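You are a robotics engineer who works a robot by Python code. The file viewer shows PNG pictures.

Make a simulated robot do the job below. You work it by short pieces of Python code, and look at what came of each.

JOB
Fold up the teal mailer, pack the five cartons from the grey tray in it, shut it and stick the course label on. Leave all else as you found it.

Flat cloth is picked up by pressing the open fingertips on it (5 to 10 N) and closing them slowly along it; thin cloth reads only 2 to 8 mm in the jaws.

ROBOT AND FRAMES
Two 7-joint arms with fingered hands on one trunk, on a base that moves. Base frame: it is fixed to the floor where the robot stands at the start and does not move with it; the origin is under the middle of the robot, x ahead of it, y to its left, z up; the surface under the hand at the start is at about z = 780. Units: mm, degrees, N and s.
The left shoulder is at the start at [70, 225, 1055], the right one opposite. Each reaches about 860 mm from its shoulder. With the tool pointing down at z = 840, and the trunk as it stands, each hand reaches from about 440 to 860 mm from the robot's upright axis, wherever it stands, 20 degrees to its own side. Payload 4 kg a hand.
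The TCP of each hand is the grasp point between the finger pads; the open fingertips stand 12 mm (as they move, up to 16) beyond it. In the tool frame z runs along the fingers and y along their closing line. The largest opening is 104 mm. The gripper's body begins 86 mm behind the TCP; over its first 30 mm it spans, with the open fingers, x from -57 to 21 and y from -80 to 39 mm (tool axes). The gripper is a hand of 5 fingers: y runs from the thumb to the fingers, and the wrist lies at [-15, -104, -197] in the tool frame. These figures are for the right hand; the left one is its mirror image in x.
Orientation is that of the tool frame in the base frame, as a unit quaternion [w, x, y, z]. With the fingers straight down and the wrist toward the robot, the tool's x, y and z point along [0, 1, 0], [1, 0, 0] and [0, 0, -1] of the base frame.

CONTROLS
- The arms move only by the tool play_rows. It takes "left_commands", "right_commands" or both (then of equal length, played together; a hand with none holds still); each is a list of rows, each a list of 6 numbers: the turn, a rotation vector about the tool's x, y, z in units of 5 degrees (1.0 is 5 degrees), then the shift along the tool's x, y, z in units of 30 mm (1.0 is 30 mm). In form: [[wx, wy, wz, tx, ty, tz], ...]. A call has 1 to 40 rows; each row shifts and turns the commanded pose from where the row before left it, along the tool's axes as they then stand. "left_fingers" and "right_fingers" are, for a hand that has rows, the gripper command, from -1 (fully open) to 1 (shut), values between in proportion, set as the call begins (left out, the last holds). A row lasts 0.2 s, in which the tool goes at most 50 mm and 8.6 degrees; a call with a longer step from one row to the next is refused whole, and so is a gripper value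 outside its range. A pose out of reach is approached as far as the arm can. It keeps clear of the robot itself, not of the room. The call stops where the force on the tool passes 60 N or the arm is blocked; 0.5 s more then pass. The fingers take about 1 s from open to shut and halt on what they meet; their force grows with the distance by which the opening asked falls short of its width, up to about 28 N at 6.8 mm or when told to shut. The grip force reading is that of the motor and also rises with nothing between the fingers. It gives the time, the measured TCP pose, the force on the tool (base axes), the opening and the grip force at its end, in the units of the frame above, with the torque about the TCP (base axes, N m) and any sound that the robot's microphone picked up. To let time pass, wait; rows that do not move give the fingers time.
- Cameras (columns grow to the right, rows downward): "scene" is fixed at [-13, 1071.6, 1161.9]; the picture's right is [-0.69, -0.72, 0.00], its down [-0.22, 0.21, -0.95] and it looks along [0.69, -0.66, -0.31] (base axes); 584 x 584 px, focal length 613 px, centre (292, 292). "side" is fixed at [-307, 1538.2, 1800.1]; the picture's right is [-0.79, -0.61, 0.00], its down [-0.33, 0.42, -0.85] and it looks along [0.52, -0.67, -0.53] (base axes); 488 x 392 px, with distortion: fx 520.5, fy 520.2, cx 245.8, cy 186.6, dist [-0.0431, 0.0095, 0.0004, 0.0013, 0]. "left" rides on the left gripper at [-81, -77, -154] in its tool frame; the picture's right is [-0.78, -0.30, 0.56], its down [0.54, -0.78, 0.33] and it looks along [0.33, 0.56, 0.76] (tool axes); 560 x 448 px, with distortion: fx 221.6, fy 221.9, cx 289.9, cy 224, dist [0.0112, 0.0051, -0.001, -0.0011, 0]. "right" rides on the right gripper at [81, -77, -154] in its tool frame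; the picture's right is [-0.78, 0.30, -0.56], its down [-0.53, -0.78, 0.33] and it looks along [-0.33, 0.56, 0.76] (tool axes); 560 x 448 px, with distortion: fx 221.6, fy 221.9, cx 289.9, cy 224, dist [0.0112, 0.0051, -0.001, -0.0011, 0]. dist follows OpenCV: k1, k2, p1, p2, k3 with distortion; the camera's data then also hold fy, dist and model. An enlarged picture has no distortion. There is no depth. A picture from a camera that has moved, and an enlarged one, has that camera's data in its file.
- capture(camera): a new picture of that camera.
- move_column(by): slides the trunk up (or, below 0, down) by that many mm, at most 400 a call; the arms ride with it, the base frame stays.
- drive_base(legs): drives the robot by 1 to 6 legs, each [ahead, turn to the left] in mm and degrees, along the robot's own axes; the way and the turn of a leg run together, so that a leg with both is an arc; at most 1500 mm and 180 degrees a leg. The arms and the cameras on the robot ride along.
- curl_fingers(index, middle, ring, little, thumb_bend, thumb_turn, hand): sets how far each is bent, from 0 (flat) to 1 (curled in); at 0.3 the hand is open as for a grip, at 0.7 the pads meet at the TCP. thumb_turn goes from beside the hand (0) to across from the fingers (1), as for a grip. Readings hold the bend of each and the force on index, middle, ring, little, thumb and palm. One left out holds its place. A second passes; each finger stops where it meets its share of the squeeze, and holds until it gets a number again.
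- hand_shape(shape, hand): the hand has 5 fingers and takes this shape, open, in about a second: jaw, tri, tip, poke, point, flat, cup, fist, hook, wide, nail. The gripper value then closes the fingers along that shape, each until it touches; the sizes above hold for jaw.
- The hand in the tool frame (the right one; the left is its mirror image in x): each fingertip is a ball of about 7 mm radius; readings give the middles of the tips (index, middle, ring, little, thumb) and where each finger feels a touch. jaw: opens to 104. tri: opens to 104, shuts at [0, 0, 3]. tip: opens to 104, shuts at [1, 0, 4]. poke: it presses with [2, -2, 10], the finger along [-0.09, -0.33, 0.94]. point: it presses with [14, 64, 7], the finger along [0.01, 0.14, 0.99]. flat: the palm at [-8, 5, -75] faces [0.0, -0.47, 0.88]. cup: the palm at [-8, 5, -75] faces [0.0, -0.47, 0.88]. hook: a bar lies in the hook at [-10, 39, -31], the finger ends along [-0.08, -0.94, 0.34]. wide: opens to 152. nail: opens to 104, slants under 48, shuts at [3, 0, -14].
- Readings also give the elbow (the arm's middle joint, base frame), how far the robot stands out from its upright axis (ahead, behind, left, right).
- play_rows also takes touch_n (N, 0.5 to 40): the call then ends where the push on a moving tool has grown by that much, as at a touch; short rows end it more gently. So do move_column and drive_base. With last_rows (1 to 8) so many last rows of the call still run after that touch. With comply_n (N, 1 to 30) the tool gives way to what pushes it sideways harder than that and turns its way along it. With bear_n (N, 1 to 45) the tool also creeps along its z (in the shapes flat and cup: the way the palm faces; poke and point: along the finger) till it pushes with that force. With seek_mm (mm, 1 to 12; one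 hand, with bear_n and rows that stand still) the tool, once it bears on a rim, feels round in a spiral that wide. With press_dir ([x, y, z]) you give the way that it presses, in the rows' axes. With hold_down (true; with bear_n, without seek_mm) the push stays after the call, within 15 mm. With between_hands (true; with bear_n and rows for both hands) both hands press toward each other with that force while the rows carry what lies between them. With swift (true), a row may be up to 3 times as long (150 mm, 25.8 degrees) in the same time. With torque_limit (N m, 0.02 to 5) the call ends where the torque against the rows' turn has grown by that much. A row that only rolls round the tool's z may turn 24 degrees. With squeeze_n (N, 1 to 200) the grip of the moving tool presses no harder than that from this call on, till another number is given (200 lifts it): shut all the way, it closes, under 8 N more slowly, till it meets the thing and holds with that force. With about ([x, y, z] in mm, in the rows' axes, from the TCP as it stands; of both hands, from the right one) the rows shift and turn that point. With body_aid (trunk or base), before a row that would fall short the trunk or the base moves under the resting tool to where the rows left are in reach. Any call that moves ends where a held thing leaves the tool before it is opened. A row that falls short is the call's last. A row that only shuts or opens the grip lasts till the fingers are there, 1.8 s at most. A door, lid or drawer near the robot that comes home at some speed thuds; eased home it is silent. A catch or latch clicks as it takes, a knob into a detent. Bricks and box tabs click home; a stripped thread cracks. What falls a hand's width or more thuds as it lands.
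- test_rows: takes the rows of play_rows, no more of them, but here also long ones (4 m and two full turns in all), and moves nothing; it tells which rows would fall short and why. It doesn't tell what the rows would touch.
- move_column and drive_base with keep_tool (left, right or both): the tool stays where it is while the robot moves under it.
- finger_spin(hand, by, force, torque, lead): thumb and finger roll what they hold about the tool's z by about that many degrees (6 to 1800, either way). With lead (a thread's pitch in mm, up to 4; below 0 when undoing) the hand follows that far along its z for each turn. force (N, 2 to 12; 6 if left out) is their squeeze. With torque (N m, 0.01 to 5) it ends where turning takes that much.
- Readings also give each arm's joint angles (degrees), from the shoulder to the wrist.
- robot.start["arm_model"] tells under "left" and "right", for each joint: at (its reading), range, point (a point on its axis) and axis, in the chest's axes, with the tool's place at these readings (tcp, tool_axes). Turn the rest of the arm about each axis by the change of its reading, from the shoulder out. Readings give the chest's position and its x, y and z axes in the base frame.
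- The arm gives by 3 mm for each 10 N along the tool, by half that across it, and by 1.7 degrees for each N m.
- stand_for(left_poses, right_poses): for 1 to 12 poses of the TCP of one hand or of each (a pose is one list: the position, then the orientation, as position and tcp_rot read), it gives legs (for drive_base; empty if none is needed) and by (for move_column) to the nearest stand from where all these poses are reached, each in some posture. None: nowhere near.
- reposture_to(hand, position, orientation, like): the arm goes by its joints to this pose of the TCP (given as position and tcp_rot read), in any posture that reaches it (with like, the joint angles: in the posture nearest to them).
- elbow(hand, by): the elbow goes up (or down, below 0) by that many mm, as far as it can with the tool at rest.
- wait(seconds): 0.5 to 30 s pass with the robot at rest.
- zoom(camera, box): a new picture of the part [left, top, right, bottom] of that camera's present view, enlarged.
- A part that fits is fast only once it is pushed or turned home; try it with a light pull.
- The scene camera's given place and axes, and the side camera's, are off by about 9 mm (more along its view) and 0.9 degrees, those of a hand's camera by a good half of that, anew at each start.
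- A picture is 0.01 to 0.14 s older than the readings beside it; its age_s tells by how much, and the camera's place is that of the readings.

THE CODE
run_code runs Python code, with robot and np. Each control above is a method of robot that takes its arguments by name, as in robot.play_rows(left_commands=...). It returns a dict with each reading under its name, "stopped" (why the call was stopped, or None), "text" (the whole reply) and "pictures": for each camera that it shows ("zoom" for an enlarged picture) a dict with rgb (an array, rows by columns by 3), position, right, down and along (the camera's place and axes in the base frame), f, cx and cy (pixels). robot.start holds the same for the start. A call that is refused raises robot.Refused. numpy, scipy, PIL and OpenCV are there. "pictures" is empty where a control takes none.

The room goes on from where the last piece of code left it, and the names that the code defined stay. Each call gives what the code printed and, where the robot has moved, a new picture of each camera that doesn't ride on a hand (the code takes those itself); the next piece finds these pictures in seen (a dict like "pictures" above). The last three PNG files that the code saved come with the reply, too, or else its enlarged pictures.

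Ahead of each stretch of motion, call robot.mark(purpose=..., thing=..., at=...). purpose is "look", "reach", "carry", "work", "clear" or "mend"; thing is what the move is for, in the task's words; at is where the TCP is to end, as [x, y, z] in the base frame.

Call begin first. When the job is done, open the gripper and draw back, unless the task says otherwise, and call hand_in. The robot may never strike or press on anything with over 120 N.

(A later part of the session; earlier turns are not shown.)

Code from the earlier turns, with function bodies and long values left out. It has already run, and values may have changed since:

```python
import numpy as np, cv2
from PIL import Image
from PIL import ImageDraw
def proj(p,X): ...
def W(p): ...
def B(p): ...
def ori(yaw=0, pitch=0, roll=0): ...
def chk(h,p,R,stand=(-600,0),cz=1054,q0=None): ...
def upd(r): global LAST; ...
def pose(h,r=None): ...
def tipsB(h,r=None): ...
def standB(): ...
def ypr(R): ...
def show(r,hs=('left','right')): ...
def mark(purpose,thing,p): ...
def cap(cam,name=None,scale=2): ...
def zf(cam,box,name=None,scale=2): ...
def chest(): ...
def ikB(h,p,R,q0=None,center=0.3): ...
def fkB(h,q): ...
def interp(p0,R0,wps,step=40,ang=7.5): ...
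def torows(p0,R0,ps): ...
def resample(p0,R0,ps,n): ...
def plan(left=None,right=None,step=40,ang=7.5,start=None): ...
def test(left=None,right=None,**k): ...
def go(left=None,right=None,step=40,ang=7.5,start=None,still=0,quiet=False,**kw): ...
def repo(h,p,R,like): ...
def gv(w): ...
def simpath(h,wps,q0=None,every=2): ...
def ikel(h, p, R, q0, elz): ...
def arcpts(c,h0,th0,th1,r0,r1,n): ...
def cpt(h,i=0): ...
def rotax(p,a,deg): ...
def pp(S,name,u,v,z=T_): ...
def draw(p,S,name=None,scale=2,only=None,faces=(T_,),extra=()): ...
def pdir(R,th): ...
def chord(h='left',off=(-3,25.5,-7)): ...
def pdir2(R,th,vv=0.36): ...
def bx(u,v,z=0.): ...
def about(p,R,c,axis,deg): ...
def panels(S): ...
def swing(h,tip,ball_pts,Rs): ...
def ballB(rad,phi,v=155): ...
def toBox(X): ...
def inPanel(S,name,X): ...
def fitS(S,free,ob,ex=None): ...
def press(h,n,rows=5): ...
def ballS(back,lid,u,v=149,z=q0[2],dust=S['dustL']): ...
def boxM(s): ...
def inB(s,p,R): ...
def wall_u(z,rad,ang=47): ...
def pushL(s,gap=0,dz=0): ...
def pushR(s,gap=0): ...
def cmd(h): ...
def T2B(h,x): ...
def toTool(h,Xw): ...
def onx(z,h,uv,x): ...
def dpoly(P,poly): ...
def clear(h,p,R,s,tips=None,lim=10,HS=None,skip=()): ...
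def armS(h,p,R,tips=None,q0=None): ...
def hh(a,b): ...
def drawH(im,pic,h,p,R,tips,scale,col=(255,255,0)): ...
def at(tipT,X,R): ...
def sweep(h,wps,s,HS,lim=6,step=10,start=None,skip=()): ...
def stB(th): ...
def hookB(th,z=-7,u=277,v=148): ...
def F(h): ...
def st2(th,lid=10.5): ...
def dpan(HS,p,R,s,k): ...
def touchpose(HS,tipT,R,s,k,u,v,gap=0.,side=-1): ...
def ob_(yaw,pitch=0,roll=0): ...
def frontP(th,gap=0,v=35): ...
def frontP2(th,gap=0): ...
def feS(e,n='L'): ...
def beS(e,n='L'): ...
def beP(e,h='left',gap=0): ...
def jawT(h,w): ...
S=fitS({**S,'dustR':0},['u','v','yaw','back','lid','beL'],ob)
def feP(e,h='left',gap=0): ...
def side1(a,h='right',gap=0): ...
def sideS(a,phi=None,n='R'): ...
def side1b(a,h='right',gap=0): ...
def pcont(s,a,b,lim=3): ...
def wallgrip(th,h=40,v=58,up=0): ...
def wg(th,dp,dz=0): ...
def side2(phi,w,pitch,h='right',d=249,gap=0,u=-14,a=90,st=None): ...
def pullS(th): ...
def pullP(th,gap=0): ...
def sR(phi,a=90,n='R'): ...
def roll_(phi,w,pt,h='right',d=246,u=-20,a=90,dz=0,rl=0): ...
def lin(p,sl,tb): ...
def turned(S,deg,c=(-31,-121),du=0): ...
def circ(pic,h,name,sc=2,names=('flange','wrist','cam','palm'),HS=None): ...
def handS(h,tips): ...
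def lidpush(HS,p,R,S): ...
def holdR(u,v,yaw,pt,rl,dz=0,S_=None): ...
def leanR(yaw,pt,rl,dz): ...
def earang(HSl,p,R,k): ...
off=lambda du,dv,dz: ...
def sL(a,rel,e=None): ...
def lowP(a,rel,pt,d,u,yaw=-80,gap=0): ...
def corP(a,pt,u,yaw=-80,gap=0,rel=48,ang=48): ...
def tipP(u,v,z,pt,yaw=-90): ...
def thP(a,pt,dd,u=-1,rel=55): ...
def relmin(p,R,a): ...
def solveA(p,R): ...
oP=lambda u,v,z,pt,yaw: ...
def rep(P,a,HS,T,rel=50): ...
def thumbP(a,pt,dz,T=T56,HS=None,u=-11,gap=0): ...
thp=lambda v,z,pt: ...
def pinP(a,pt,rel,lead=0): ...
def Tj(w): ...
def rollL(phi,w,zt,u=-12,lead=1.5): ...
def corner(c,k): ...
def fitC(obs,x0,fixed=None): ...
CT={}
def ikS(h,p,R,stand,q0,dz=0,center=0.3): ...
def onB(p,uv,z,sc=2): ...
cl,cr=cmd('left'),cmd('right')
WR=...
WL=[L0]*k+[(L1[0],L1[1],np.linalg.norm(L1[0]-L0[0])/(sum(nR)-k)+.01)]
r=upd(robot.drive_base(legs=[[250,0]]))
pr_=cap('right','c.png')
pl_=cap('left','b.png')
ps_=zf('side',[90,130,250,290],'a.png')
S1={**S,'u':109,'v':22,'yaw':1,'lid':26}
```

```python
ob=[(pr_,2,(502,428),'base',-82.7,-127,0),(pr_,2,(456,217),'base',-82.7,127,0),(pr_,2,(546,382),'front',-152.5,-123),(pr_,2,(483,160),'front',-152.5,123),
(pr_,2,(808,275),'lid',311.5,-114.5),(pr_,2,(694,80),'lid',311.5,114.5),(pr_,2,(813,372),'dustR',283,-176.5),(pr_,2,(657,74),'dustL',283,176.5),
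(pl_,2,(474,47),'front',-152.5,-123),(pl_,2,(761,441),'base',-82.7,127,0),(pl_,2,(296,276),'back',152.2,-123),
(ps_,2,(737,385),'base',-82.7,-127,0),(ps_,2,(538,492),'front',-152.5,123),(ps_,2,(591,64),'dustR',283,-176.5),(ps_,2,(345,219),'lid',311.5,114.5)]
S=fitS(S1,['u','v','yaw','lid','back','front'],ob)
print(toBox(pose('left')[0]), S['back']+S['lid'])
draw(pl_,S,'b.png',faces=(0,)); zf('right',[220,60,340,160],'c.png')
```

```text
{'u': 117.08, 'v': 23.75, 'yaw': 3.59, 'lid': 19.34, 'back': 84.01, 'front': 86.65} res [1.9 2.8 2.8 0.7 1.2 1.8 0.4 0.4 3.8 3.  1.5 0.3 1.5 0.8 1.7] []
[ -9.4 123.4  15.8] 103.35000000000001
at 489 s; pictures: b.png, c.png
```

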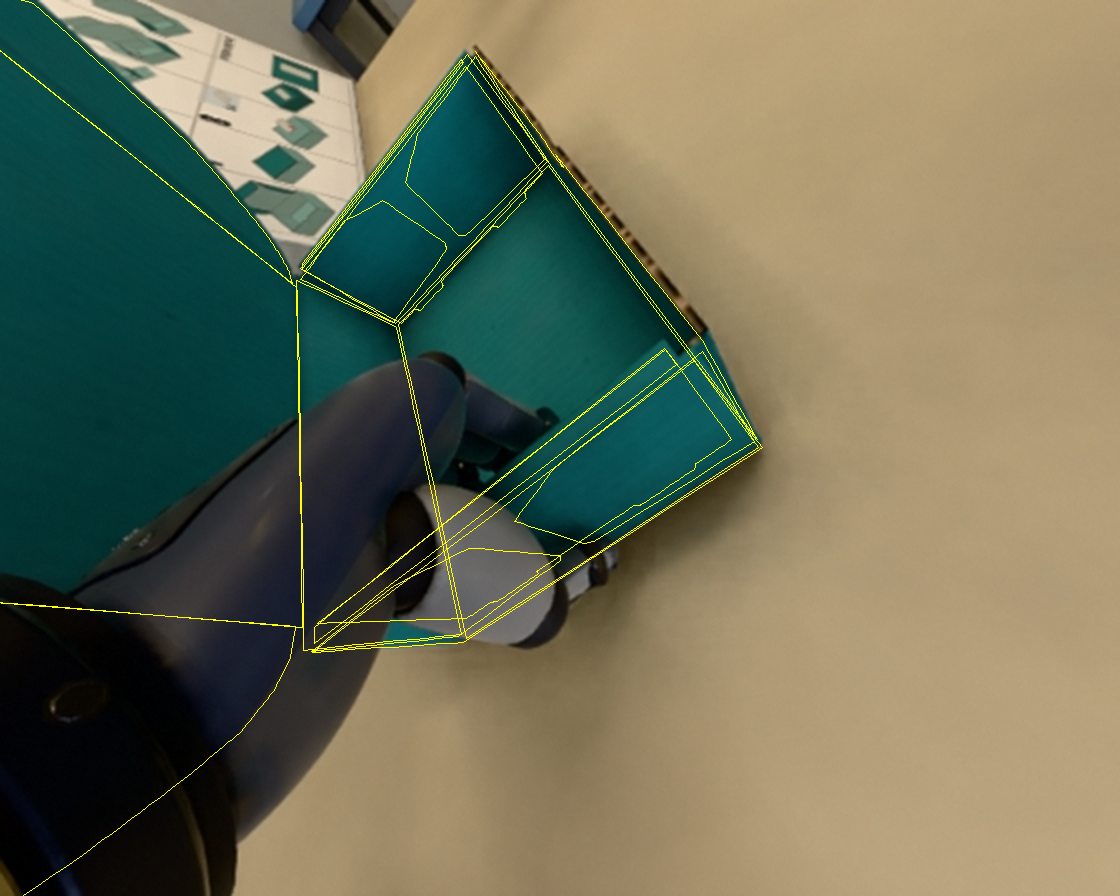

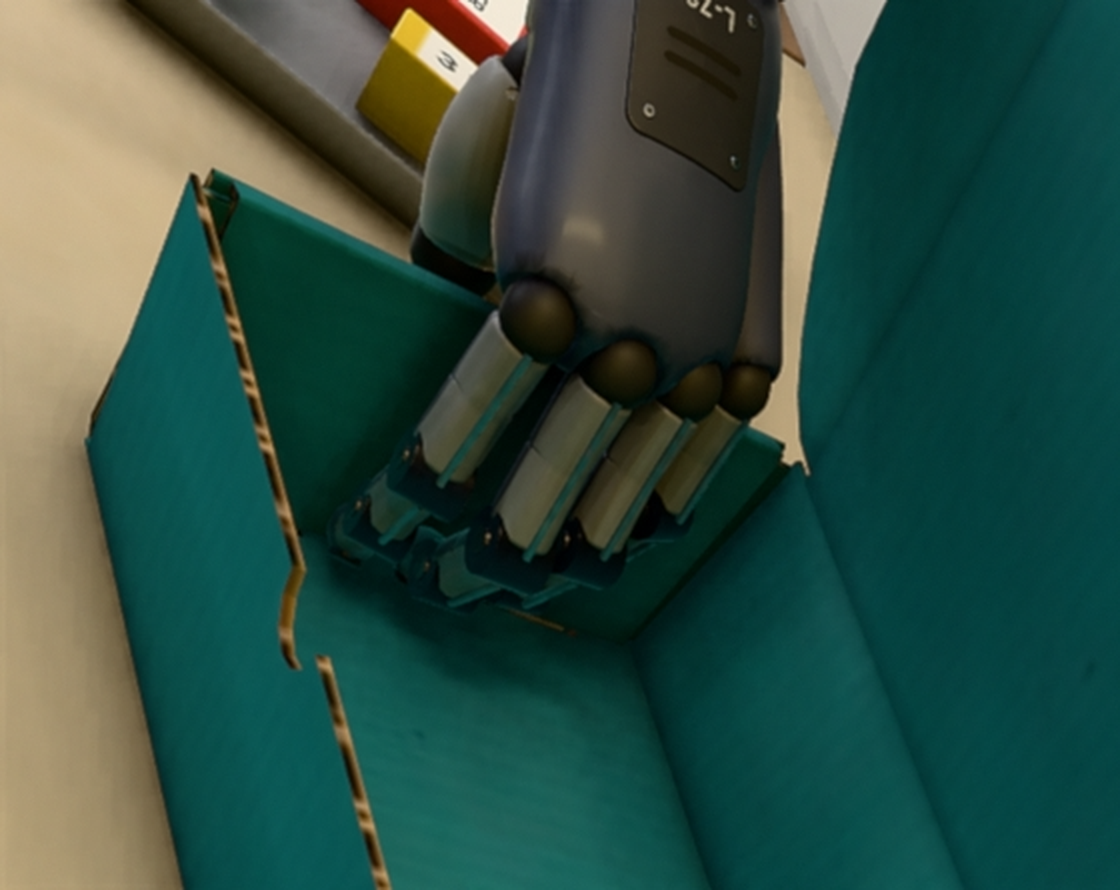

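```python
cl=cmd('left'); pl,Rl=pose('left'); print(cl[0],pl)
st=(np.r_[pl[:2],cl[0][2]],Rl)
Rp=ob_(-90,-1)
T34=jawT('left',34); print(T34)
pT=at((T34[0]+T34[1])/2,bx(-6,121.4,87),Rp)[0]; print(toBox(pT))
WL=[st,(bx(-9,124,45),Rp,20),(bx(-9,126,84),Rp,20),(bx(-9,134,95),Rp,20),(pT,Rp,14)]
sweep('left',WL,S,handS('left',T34),lim=8,start=st,step=4)
test(WL,start={'left':st})
```

```text
[ 98.7 145.1  17.2] [100.  146.3  15.8]
[[ -6.   24.    7.2]
 [ 11.   24.    7.5]
 [ 27.3  25.    3.6]
 [ 42.3  25.4 -10.5]
 [ -0.  -25.    5.8]]
[ -8.5 145.3  94.7]
left sweep {'mT>base': (-0.7, '1/25'), 'iT>base': (-0.6, '1/25'), 'mT>table': (2.1, '1/25'), 'iT>table': (2.2, '1/25'), 'rT>base': (3.2, '1/25'), 'tT>table': (3.9, '1/25'), 'm3>base': (4.1, '1/25'), 'i3>base': (5.4, '1/25'), 'mT>stL': (5.5, '25/25'), 'iT>stL': (5.9, '25/25'), 'rT>table': (6.0, '1/25'), 'm3>table': (6.9, '1/25'), 'mT>inL': (7.0, '24/25'), 'mT>outL': (7.2, '25/25'), 'iT>inL': (7.3, '25/25'), 'iT>outL': (7.5, '25/25')}
rows 7 every row is in reach
left fingertips at the last pose, as now bent (base frame): [[666.0, 685.0, 871.0], [684.0, 689.0, 872.0], [700.0, 693.0, 875.0], [715.0, 697.0, 887.0], [670.0, 704.0, 874.0]]
at 489 s; pictures: scene, side
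```

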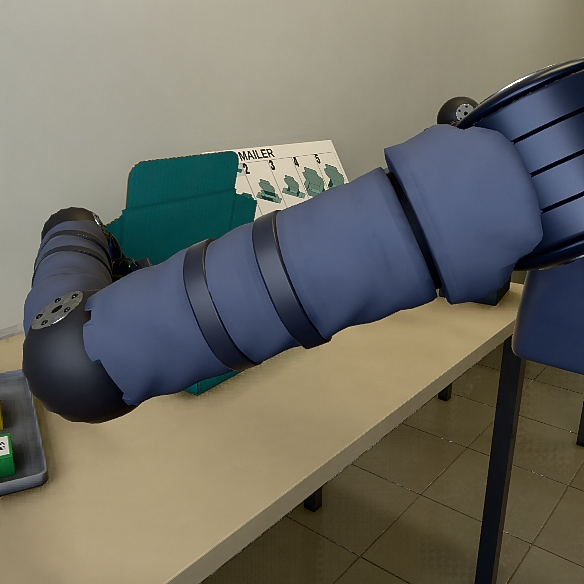

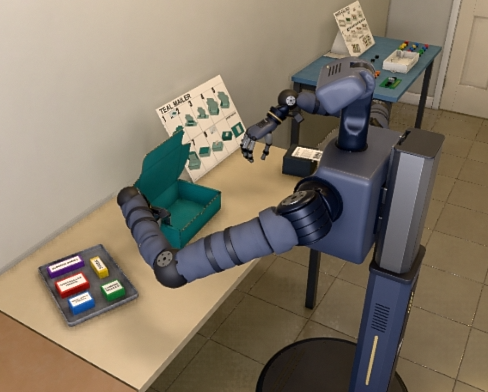

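```python
mark('reach','top of the left side wall',pT)
r=go([st]+WL,start={'left':st},left_fingers=gv(34))
print([toBox(x).round(1) for x in tipsB('left')])
pr_=cap('right'); pl_=cap('left','b.png'); zf('right',[220,40,340,160],'c.png'); zf('side',[130,150,230,250],'a.png')
```

```text
t 493.3 stopped: None | stand [-475.4   11.     0.6] cz 1117.2
  left p [ 99.1 168.7  95.1] ypr [-86.6  -1.    0.1] F [0.3 0.5 0.7] w 34.0 ff [0.0, 0.1, 0.0, 0.0, 0.0, 0.1] q [ 64.  37. -55.  80.  94. -81. -52.] el [-156.  421.  228.]
  > left joints allow a turn about the tool's z of: [120.0, -210.0]
[array([-14.9, 122.4,  90.9]), array([  2. , 121.9,  90.6]), array([ 18.6, 122. ,  94.7]), array([ 34. , 119.1, 107. ]), array([ -8.5, 171.3,  92.8])]
at 493 s; pictures: scene, side, b.png, c.png, a.png
```

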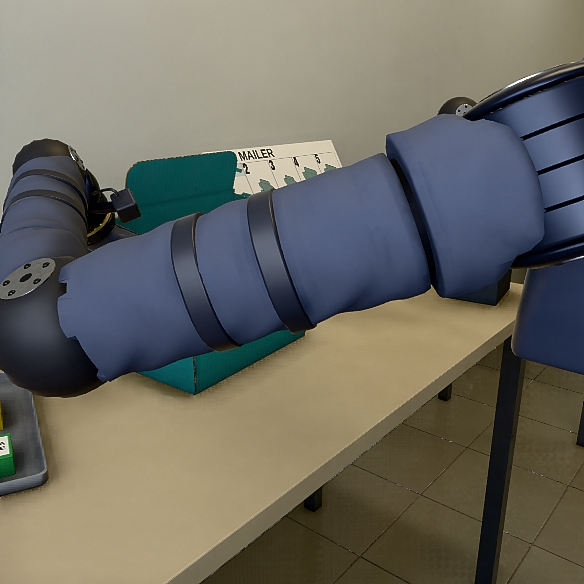

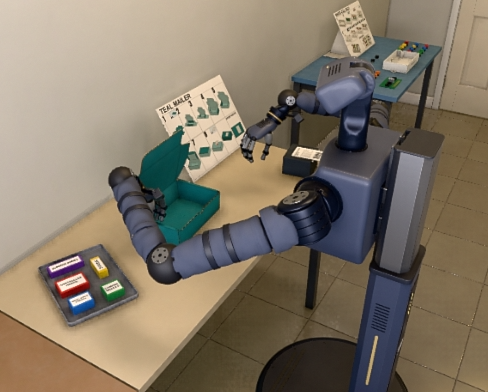

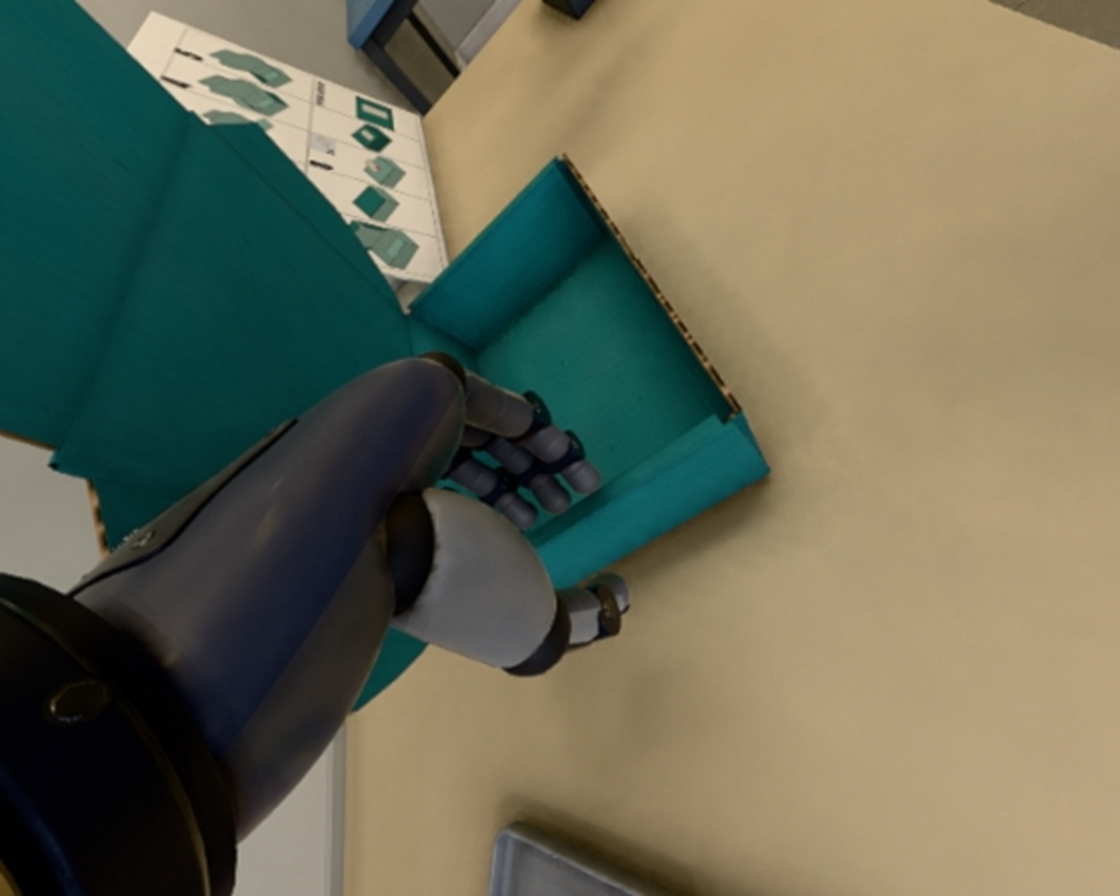

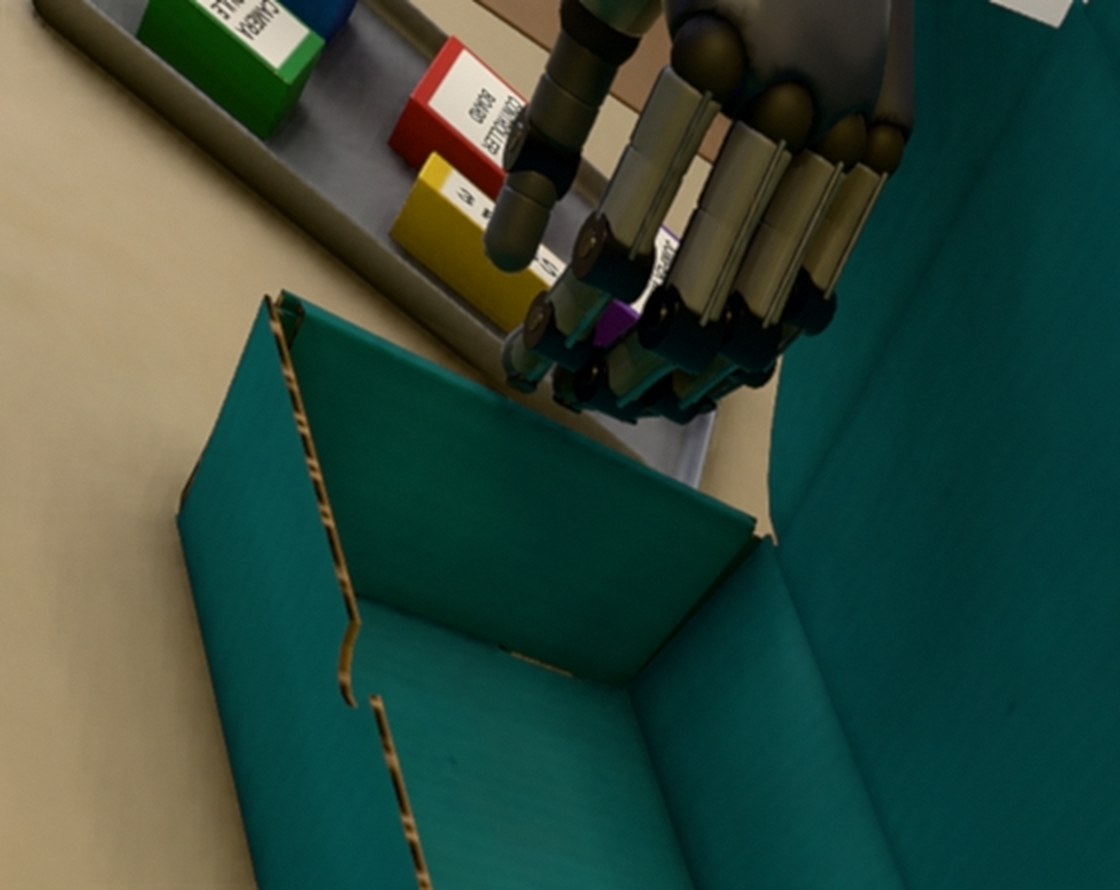

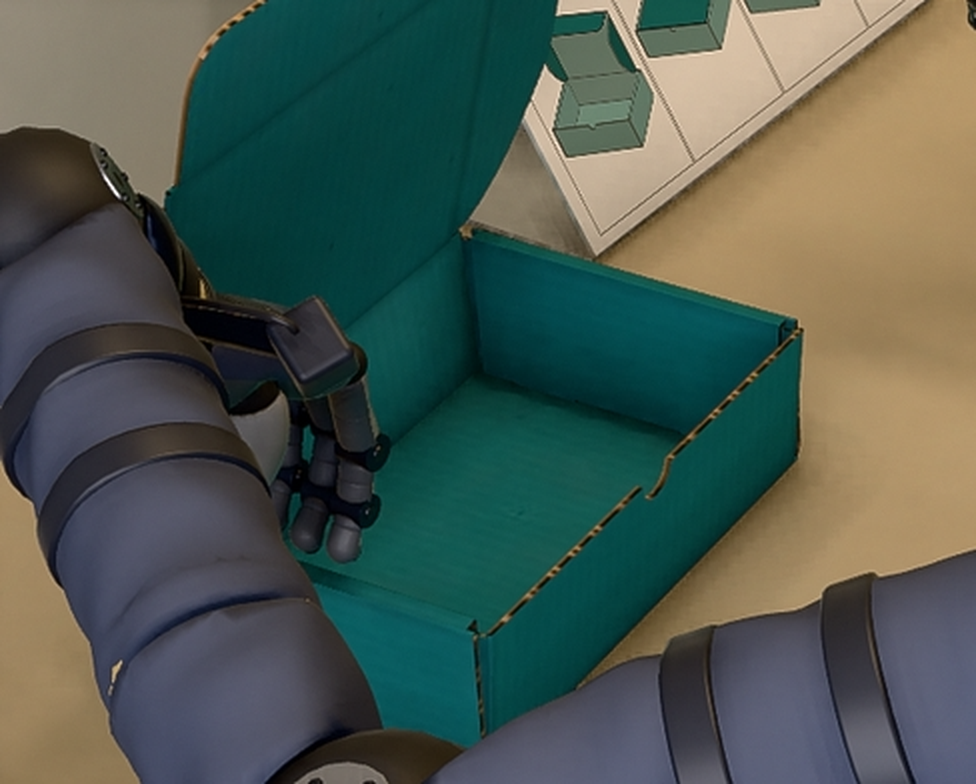

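```python
z1=zf('left',[250,180,400,300],None,2)
draw(z1,S,'b.png',only=['stL','outL'],faces=(0,),extra=[np.r_[x[:2],74] for x in tipsB('left')[:3]])
z2=zf('right',[220,40,340,160],None,2)
draw(z2,S,'c.png',only=['stL'],faces=(0,),extra=[np.r_[x[:2],74] for x in tipsB('left')[:3]])
print([toBox(pp(S,'stL',0,v,0)) for v in (197,203)])
```

```text
[array([  0. , 125.5,  74.3]), array([  0. , 119.5,  74.3])]
at 493 s; pictures: b.png, c.png
```

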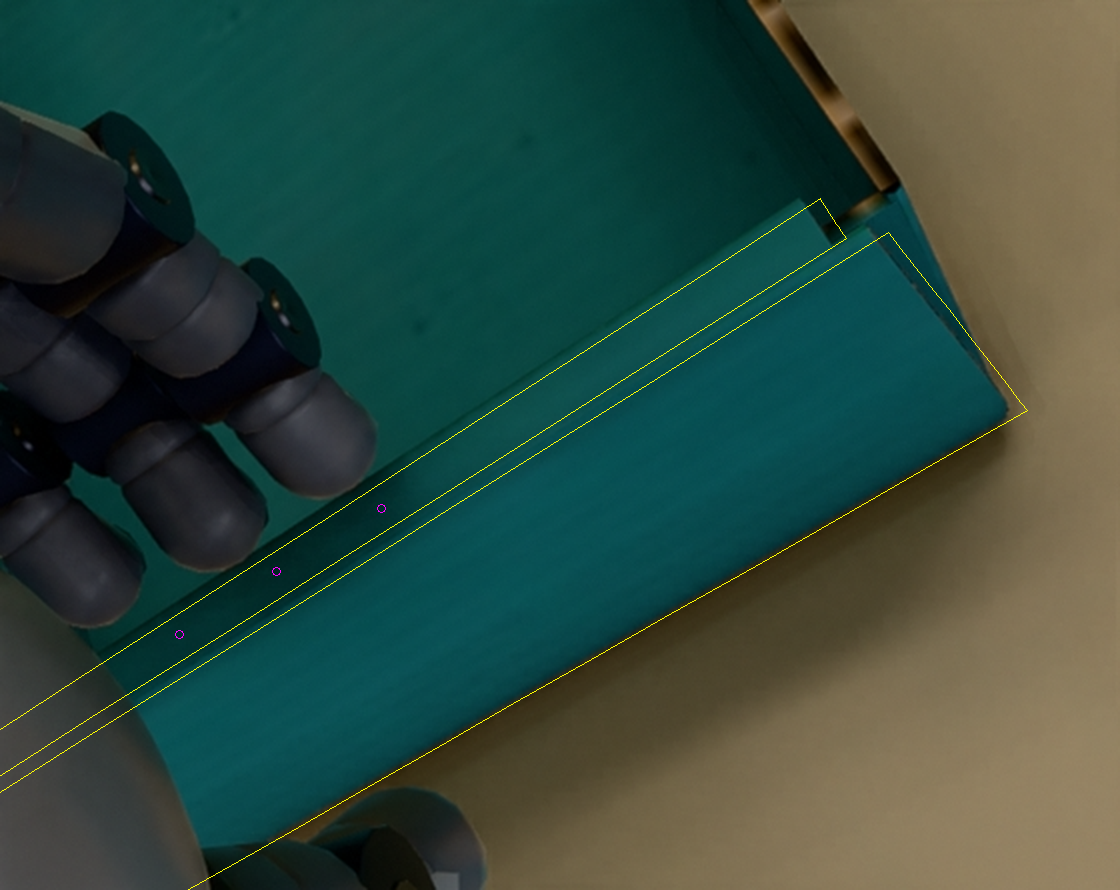

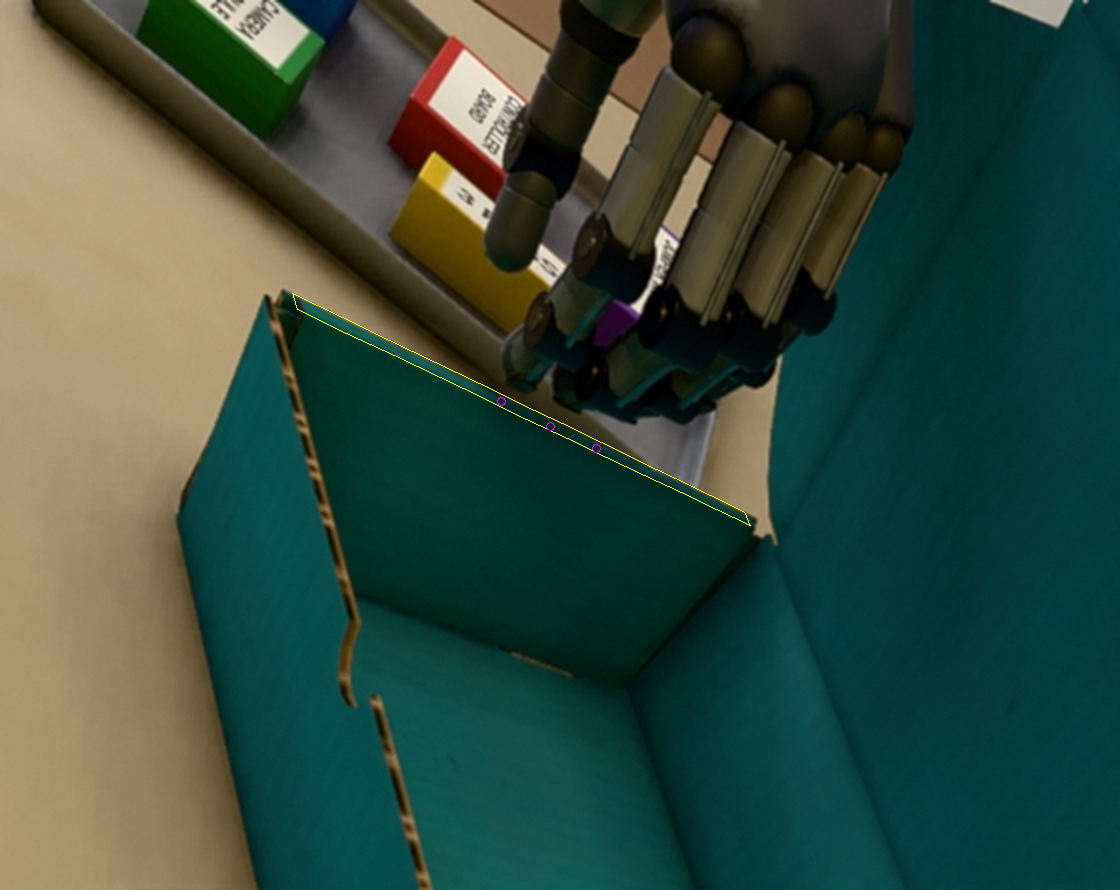

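```python
pl,Rl=pose('left')
p1=pl+off(0,-1.7,-6)
mark('work','left side wall (press tabs home)',pl+off(0,-1.7,-11))
r=go([(p1,Rl)],still=9,bear_n=22)
print([toBox(x).round(1) for x in tipsB('left')])
zf('right',[220,40,340,160],'c.png'); zf('left',[250,180,400,300],'b.png')
```

```text
t 495.8 stopped: None | stand [-475.4   11.     0.6] cz 1116.2
  left p [ 98.3 163.1  84.9] ypr [-86.6   0.3   1.1] F [-2.   2.3 24.2] w 33.7 ff [0.1, 24.3, 0.0, 0.1, 0.0, 0.1] q [ 62.  36. -54.  79.  94. -79. -54.] el [-160.  419.  222.]
  > left_mean force: [-0.96, -0.49, 19.56]
  > left_touch: [-, [6.7, 20.0, 10.7], -, -, -]
  > right_mean force: [-0.06, 0.04, 0.09]
  > left joints allow a turn about the tool's z of: [120.0, -210.0]
  > heard: click, click
[array([-16. , 116.7,  81.1]), array([  0.9, 118.4,  81.9]), array([ 17.5, 116.4,  85.6]), array([ 32.6, 113.8,  98.2]), array([ -9.6, 165.6,  82. ])]
at 496 s; pictures: scene, side, c.png, b.png
```

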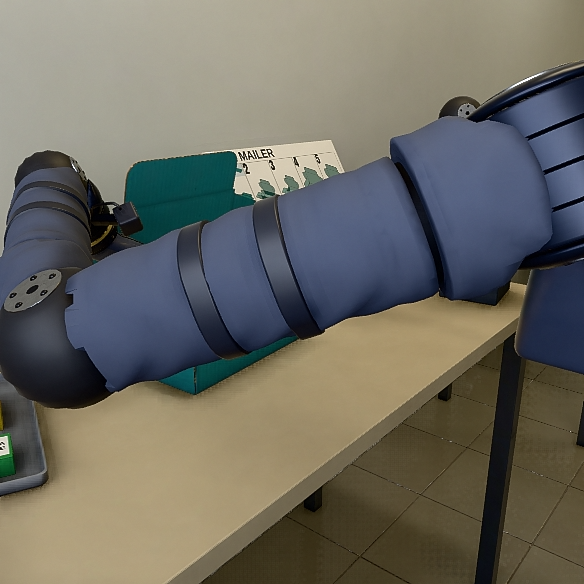

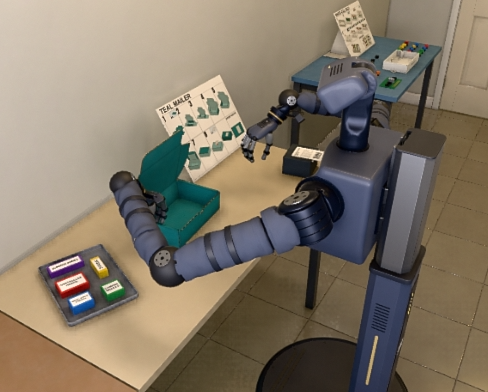

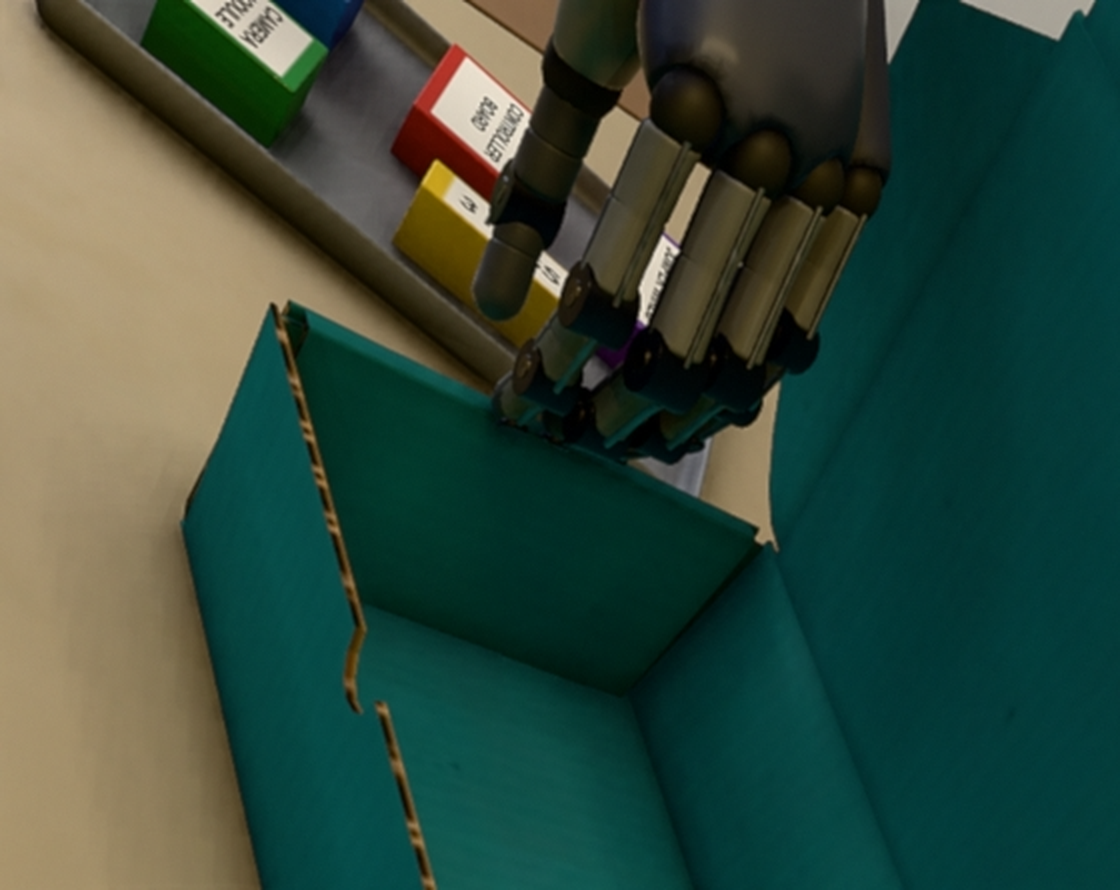

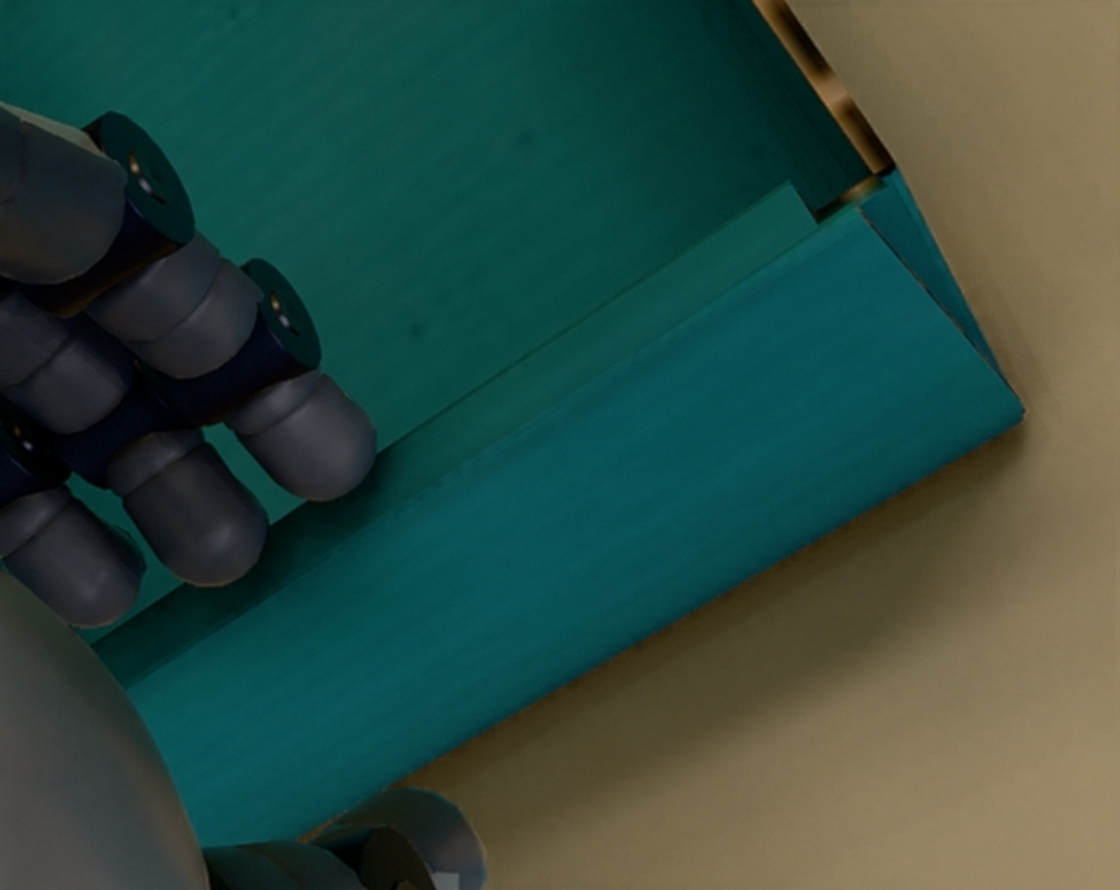

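```python
print(CT)
def drawC(p,cs,name,scale=2,extra=()):
    im=Image.fromarray(p['rgb']); im=im.resize((int(im.width*scale),int(im.height*scale)),Image.LANCZOS); d=ImageDraw.Draw(im)
    for c in cs:
        for seq in (['FLt','FRt','NRt','NLt','FLt'],['FLt','FLb'],['FRt','FRb'],['NRt','NRb'],['NLt','NLb']):
            X=W(np.array([corner(c,k) for k in seq]))
            if ((X-p['position'])@p['along']>0.4*np.linalg.norm(X-p['position'],axis=1)).all(): d.line([tuple(x) for x in proj(p,X)*scale],fill=(255,0,255),width=1)
    for X in extra:
        u=proj(p,W(X))*scale; d.ellipse([u[0]-4,u[1]-4,u[0]+4,u[1]+4],outline=(0,255,255))
    im.save(name)
try:
    drawC(zf('right',[200,5,310,93]),CT.values(),'c.png'); drawC(zf('side',[30,230,150,330]),CT.values(),'a.png')
except Exception as e: print(e)
```

```text
{'purple': array([260.8, 392.5, -25. ,  34.7,  99.5,  19.5,   4.4]), 'red': array([186.1, 438.6, -24.2,  55.1,  79. ,  19.1,   4.7]), 'blue': array([110.8, 478.3, -24.4,  40.8,  57.8,  25.6,   4.2]), 'green': array([ 73.6, 396.2, -24.1,  49.6,  49.7,  20.9,   4.8]), 'yellow': array([172.1, 346. , -24.6,  71.2,  25.5,  22.9,   4.7])}
at 496 s; pictures: c.png, a.png
```

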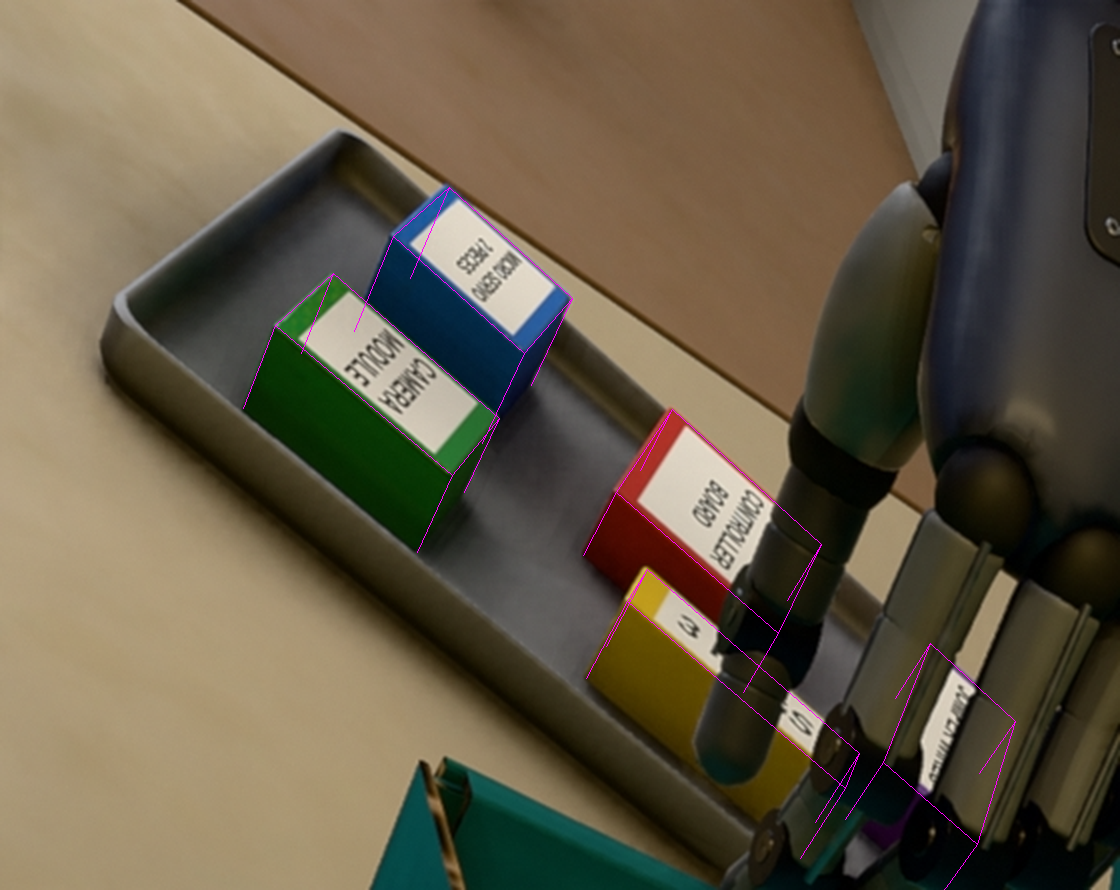

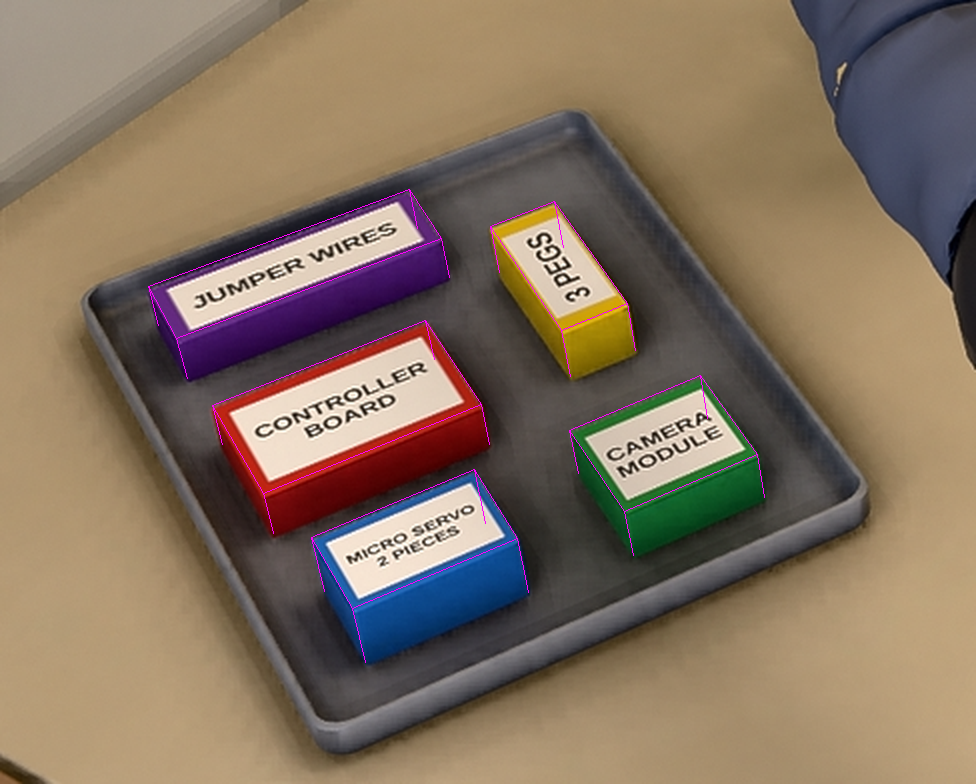

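```python
def dbox(X,c):
    u,v,yaw,a,b,h,z0=c; t=np.radians(yaw); d=X-[u,v,z0+h/2]
    Y=np.stack([d[:,0]*np.cos(t)+d[:,1]*np.sin(t),-d[:,0]*np.sin(t)+d[:,1]*np.cos(t),d[:,2]],1)
    q=np.abs(Y)-[a/2,b/2,h/2]; return np.linalg.norm(np.maximum(q,0),axis=1)+np.minimum(q.max(1),0)
TC=np.array([(321,443),(244,263),(3,370),(83,548)],float)
RIM={}
for i in range(4):
    a,b=TC[i],TC[(i+1)%4]; m=(a+b)/2; inn=TC.mean(0)-m; inn/=np.linalg.norm(inn); m=m+inn*1.5
    RIM['rim%d'%i]=np.array([m[0],m[1],np.degrees(np.arctan2(*(b-a)[::-1])),np.linalg.norm(b-a),4,16,0])
RIM['trayfloor']=np.array([*TC.mean(0),-24.5,263,195,4,0])
NOW={k:v.copy() for k,v in CT.items()}
def clr(p,R,HS,skipC=(),lim=6,s=None,held=None):
    out=clear('left',p,R,s or S,HS=HS,lim=lim); N,C,r=HS; X=p+C@R.T
    for k,c in {**RIM,**NOW}.items():
        if k in skipC: continue
        d=dbox(X,c)-r
        for i in np.where(d<lim)[0]: out[N[i]+'>'+k]=min(out.get(N[i]+'>'+k,99),round(float(d[i]),1))
    return dict(sorted(out.items(),key=lambda x:x[1]))
def TW(w):
    T=jawT('left',w); T[:,2]-=3.2*np.sin(np.pi*min(w,104)/104)**.7; return T
PK=dict(red=(8,15),purple=(0,19),yellow=(0,16),green=(8,16),blue=(0,18))  # pitch, tip height
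PL=dict(red=(29,42),purple=(-40,48),yellow=(0,-92),green=(32,-38),blue=(-36,-40))
def pickpose(n):
    c=CT[n]; pt,zt=PK[n]; R=ori(c[2],pt); return at([0,0,3.5],[c[0],c[1],zt],R)
def placepose(n):
    c=CT[n]; pt,zt=PK[n]; R=ob_(0,pt); return at([0,0,3.5],bx(*PL[n],zt-4+2.8),R)
print(TW(34))
keep=dict(NOW)
for n in PK:
    c=CT[n]; p,R=pickpose(n); q,e,a,pts=ikB('left',p,R)
    print(n,'pick',np.round(q),round(e,1),'el',pts[3].round(),clr(p,R,handS('left',TW(c[3]+18)),lim=5))
    p,R=placepose(n); NOW[n]=np.r_[bx(*PL[n])[:2],S['yaw'],c[3:6],2.8]; q,e,a,pts=ikB('left',p,R)
    print('   place',np.round(q),round(e,1),'el',pts[3].round(),clr(p,R,handS('left',TW(c[3]+8)),skipC=(n,),lim=7))
NOW=keep
```

```text
[[ -6.   24.    4.3]
 [ 11.   24.    4.6]
 [ 27.3  25.    0.8]
 [ 42.3  25.4 -13.4]
 [ -0.  -25.    2.9]]
red pick [ 50.  51. -42.  61.  85. -50. -34.] 0.0 el [-237.  483.  207.] {'tT>trayfloor': -2.5, 'tT>table': 1.5}
   place [ 51.  19. -62.  92.  14. -80.  62.] 0.0 el [-160.  328.  145.] {'tT>base': -2.0, 'm1>back': -0.7, 'm2>back': -0.7, 'm3>back': -0.4, 'tT>table': 0.8, 'r2>back': 1.3, 'r3>back': 1.3, 'r1>back': 3.2, 'i2>back': 3.9, 'i3>back': 3.9, 'm1>lid': 6.1}
purple pick [ 70.  29. -48.  25.  78. -57. -43.] 0.0 el [-129.  381.  249.] {'mT>rim0': -5.2, 'iT>rim0': -4.7, 'rT>rim0': -1.4, 'm3>rim0': -0.3, 'i3>rim0': 1.0, 'r3>rim0': 4.1}
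   place [ 55.  25. -69. 103.  25. -89.  70.] 0.0 el [-155.  358.  169.] {'m3>red': -1.7, 'm2>red': -1.6, 'r3>red': 1.0, 'i3>red': 1.2, 'i2>red': 2.4, 'r2>red': 2.9, 'tT>front': 3.4, 't2>front': 3.9, 't1>front': 4.6, 'rT>red': 5.1, 'iT>red': 6.1, 'mT>red': 6.1, 'mT>base': 6.8}
yellow pick [ 55.  49. -53.  74.  72. -55. -10.] 0.0 el [-219.  473.  215.] {'mT>trayfloor': 4.3}
   place [ 62.   0. -73.  74.  24. -84.  71.] 0.0 el [-117.  219.  188.] {'mT>base': 4.1, 'iT>base': 4.8, 'tT>base': 4.8, 'i1>inR': 4.8, 'i1>stR': 5.8, 'mT>table': 6.9}
green pick [ 33.  71. -44.  96.  80. -38.  -9.] 0.0 el [-337.  542.  246.] {'tT>trayfloor': -1.2, 'tT>rim2': 0.4, 't2>rim2': 1.4, 'tT>table': 2.8}
   place [ 55.   7. -66.  81.  11. -81.  65.] 0.0 el [-137.  259.  154.] {'m1>back': -2.3, 'm2>back': -2.3, 'm3>back': -1.1, 'tT>base': -0.7, 'r2>back': 0.4, 'r3>back': 0.4, 'r1>back': 1.4, 'tT>table': 2.1, 'i2>back': 3.0, 'i3>back': 3.0, 'm1>lid': 4.3, 'i1>back': 5.4, 'r1>lid': 6.4, 'r2>lid': 6.4, 'm2>lid': 6.6, 'rT>back': 7.0}
blue pick [ 45.  63. -44.  72.  88. -55. -29.] 0.0 el [-288.  522.  232.] {'tT>rim2': 5.0}
   place [ 58.  11. -72.  92.  23. -90.  73.] 0.0 el [-129.  278.  171.] {'m2>green': -4.2, 'm3>green': -4.2, 'r3>green': -1.6, 'i3>green': -0.8, 'i2>green': -0.1, 'r2>green': 0.5, 'rT>green': 3.8, 'tT>front': 4.3, 'iT>green': 4.8, 'mT>green': 4.8, 't2>front': 5.1, 'mT>base': 5.8, 'iT>base': 6.2, 'tT>base': 6.4, 'lT>red': 6.7, 't1>front': 6.9}
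at 496 s; pictures: none, as the robot has not moved
```

```python
import itertools, time
from scipy.optimize import minimize
names=list(CT)
PIT=dict(red=(3,16),purple=(8,17.5),yellow=(0,16),green=(4,17),blue=(5,19))
def handrel(n,yaw):
    c=CT[n]; pt,zt=PIT[n]; N,C,r=handS('left',TW(c[3]+7)); p,R=at([0,0,3.5],[0,0,zt-1.2],ori(yaw,pt)); return p+C@R.T,r
HR={(n,y):handrel(n,y) for n in names for y in (0,-90)}
al=np.radians(107-90)
def walls(X,r):
    lo=X[:,2]-r*.5<76
    d=[(118-np.abs(X[lo,1])-r[lo]).min(),(X[lo,0]+80+X[lo,2]*.05-r[lo]).min(),(80+X[lo,2]*.1-X[lo,0]-r[lo]).min()]
    hi=(X[:,2]>73)&(np.abs(X[:,1])<190)
    d.append((((87.5-X[hi,0])*np.cos(al)-(X[hi,2]-73)*np.sin(al))-r[hi]).min()-3)
    return d
def half(n,y): c=CT[n]; return np.array([c[3],c[4]])/2 if y==0 else np.array([c[4],c[3]])/2
LOW={k:(X[X[:,2]-r<45],r[X[:,2]-r<45]) for k,(X,r) in HR.items()}
# feasible centre ranges per (carton,yaw) for clearance t are linear: precompute
WD={}
for k,(X,r) in HR.items():
    lo=X[:,2]-r*.5<76; hi=X[:,2]>73; h=half(*k)
    WD[k]=(max(-(X[lo,0]+80+X[lo,2]*.05-r[lo]).min(),-74+h[0]), min((80+X[lo,2]*.1-X[lo,0]-r[lo]).min(),((((87.5-X[hi,0])*np.cos(al)-(X[hi,2]-73)*np.sin(al))-r[hi]).min()-2)/np.cos(al),79-h[0]),
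           max(-(118+X[lo,1]-r[lo]).min(),-111+h[1]),min((118-X[lo,1]-r[lo]).min(),111-h[1]))
    print(k,np.round(WD[k]))
def pairclr(a,ya,b,yb,d):  # a placed after b; d=centre_a-centre_b (n,2)
    X,r=LOW[(a,ya)]; hb=half(b,yb); H=CT[b][5]
    q=np.abs(np.concatenate([X[None,:,:2]+d[:,None,:],np.broadcast_to(X[None,:,2:]-2.8-H/2,(len(d),len(X),1))],2))-np.r_[hb,H/2]
    h=(np.linalg.norm(np.maximum(q,0),axis=2)+np.minimum(q.max(2),0)-r).min(1)
    g=(np.abs(d)-hb-half(a,ya)).max(1)-2
    return np.minimum(h,g)
gu,gv_=np.arange(-160,161,2),np.arange(-220,221,2); GU,GV=np.meshgrid(gu,gv_,indexing='ij'); D=np.stack([GU.ravel(),GV.ravel()],1).astype(float)
t0=time.time()
PC={(a,ya,b,yb):pairclr(a,ya,b,yb,D).reshape(GU.shape).astype(np.float32) for a in names for b in names if a!=b for ya in (0,-90) for yb in (0,-90)}
print(time.time()-t0)
```

```text
('purple', 0) [-34.  34. -61.  61.]
('purple', -90) [-24.  -8. -66.  68.]
('red', 0) [-33.  24. -71.  66.]
('red', -90) [-34. -11. -57.  70.]
('blue', 0) [-36.  30. -82.  66.]
('blue', -90) [-45. -11. -62.  70.]
('green', 0) [-36.  27. -86.  66.]
('green', -90) [-49. -11. -59.  70.]
('yellow', 0) [-25.  18. -96.  66.]
('yellow', -90) [-61. -13. -51.  63.]
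29.308270692825317
at 496 s; pictures: none, as the robot has not moved
```

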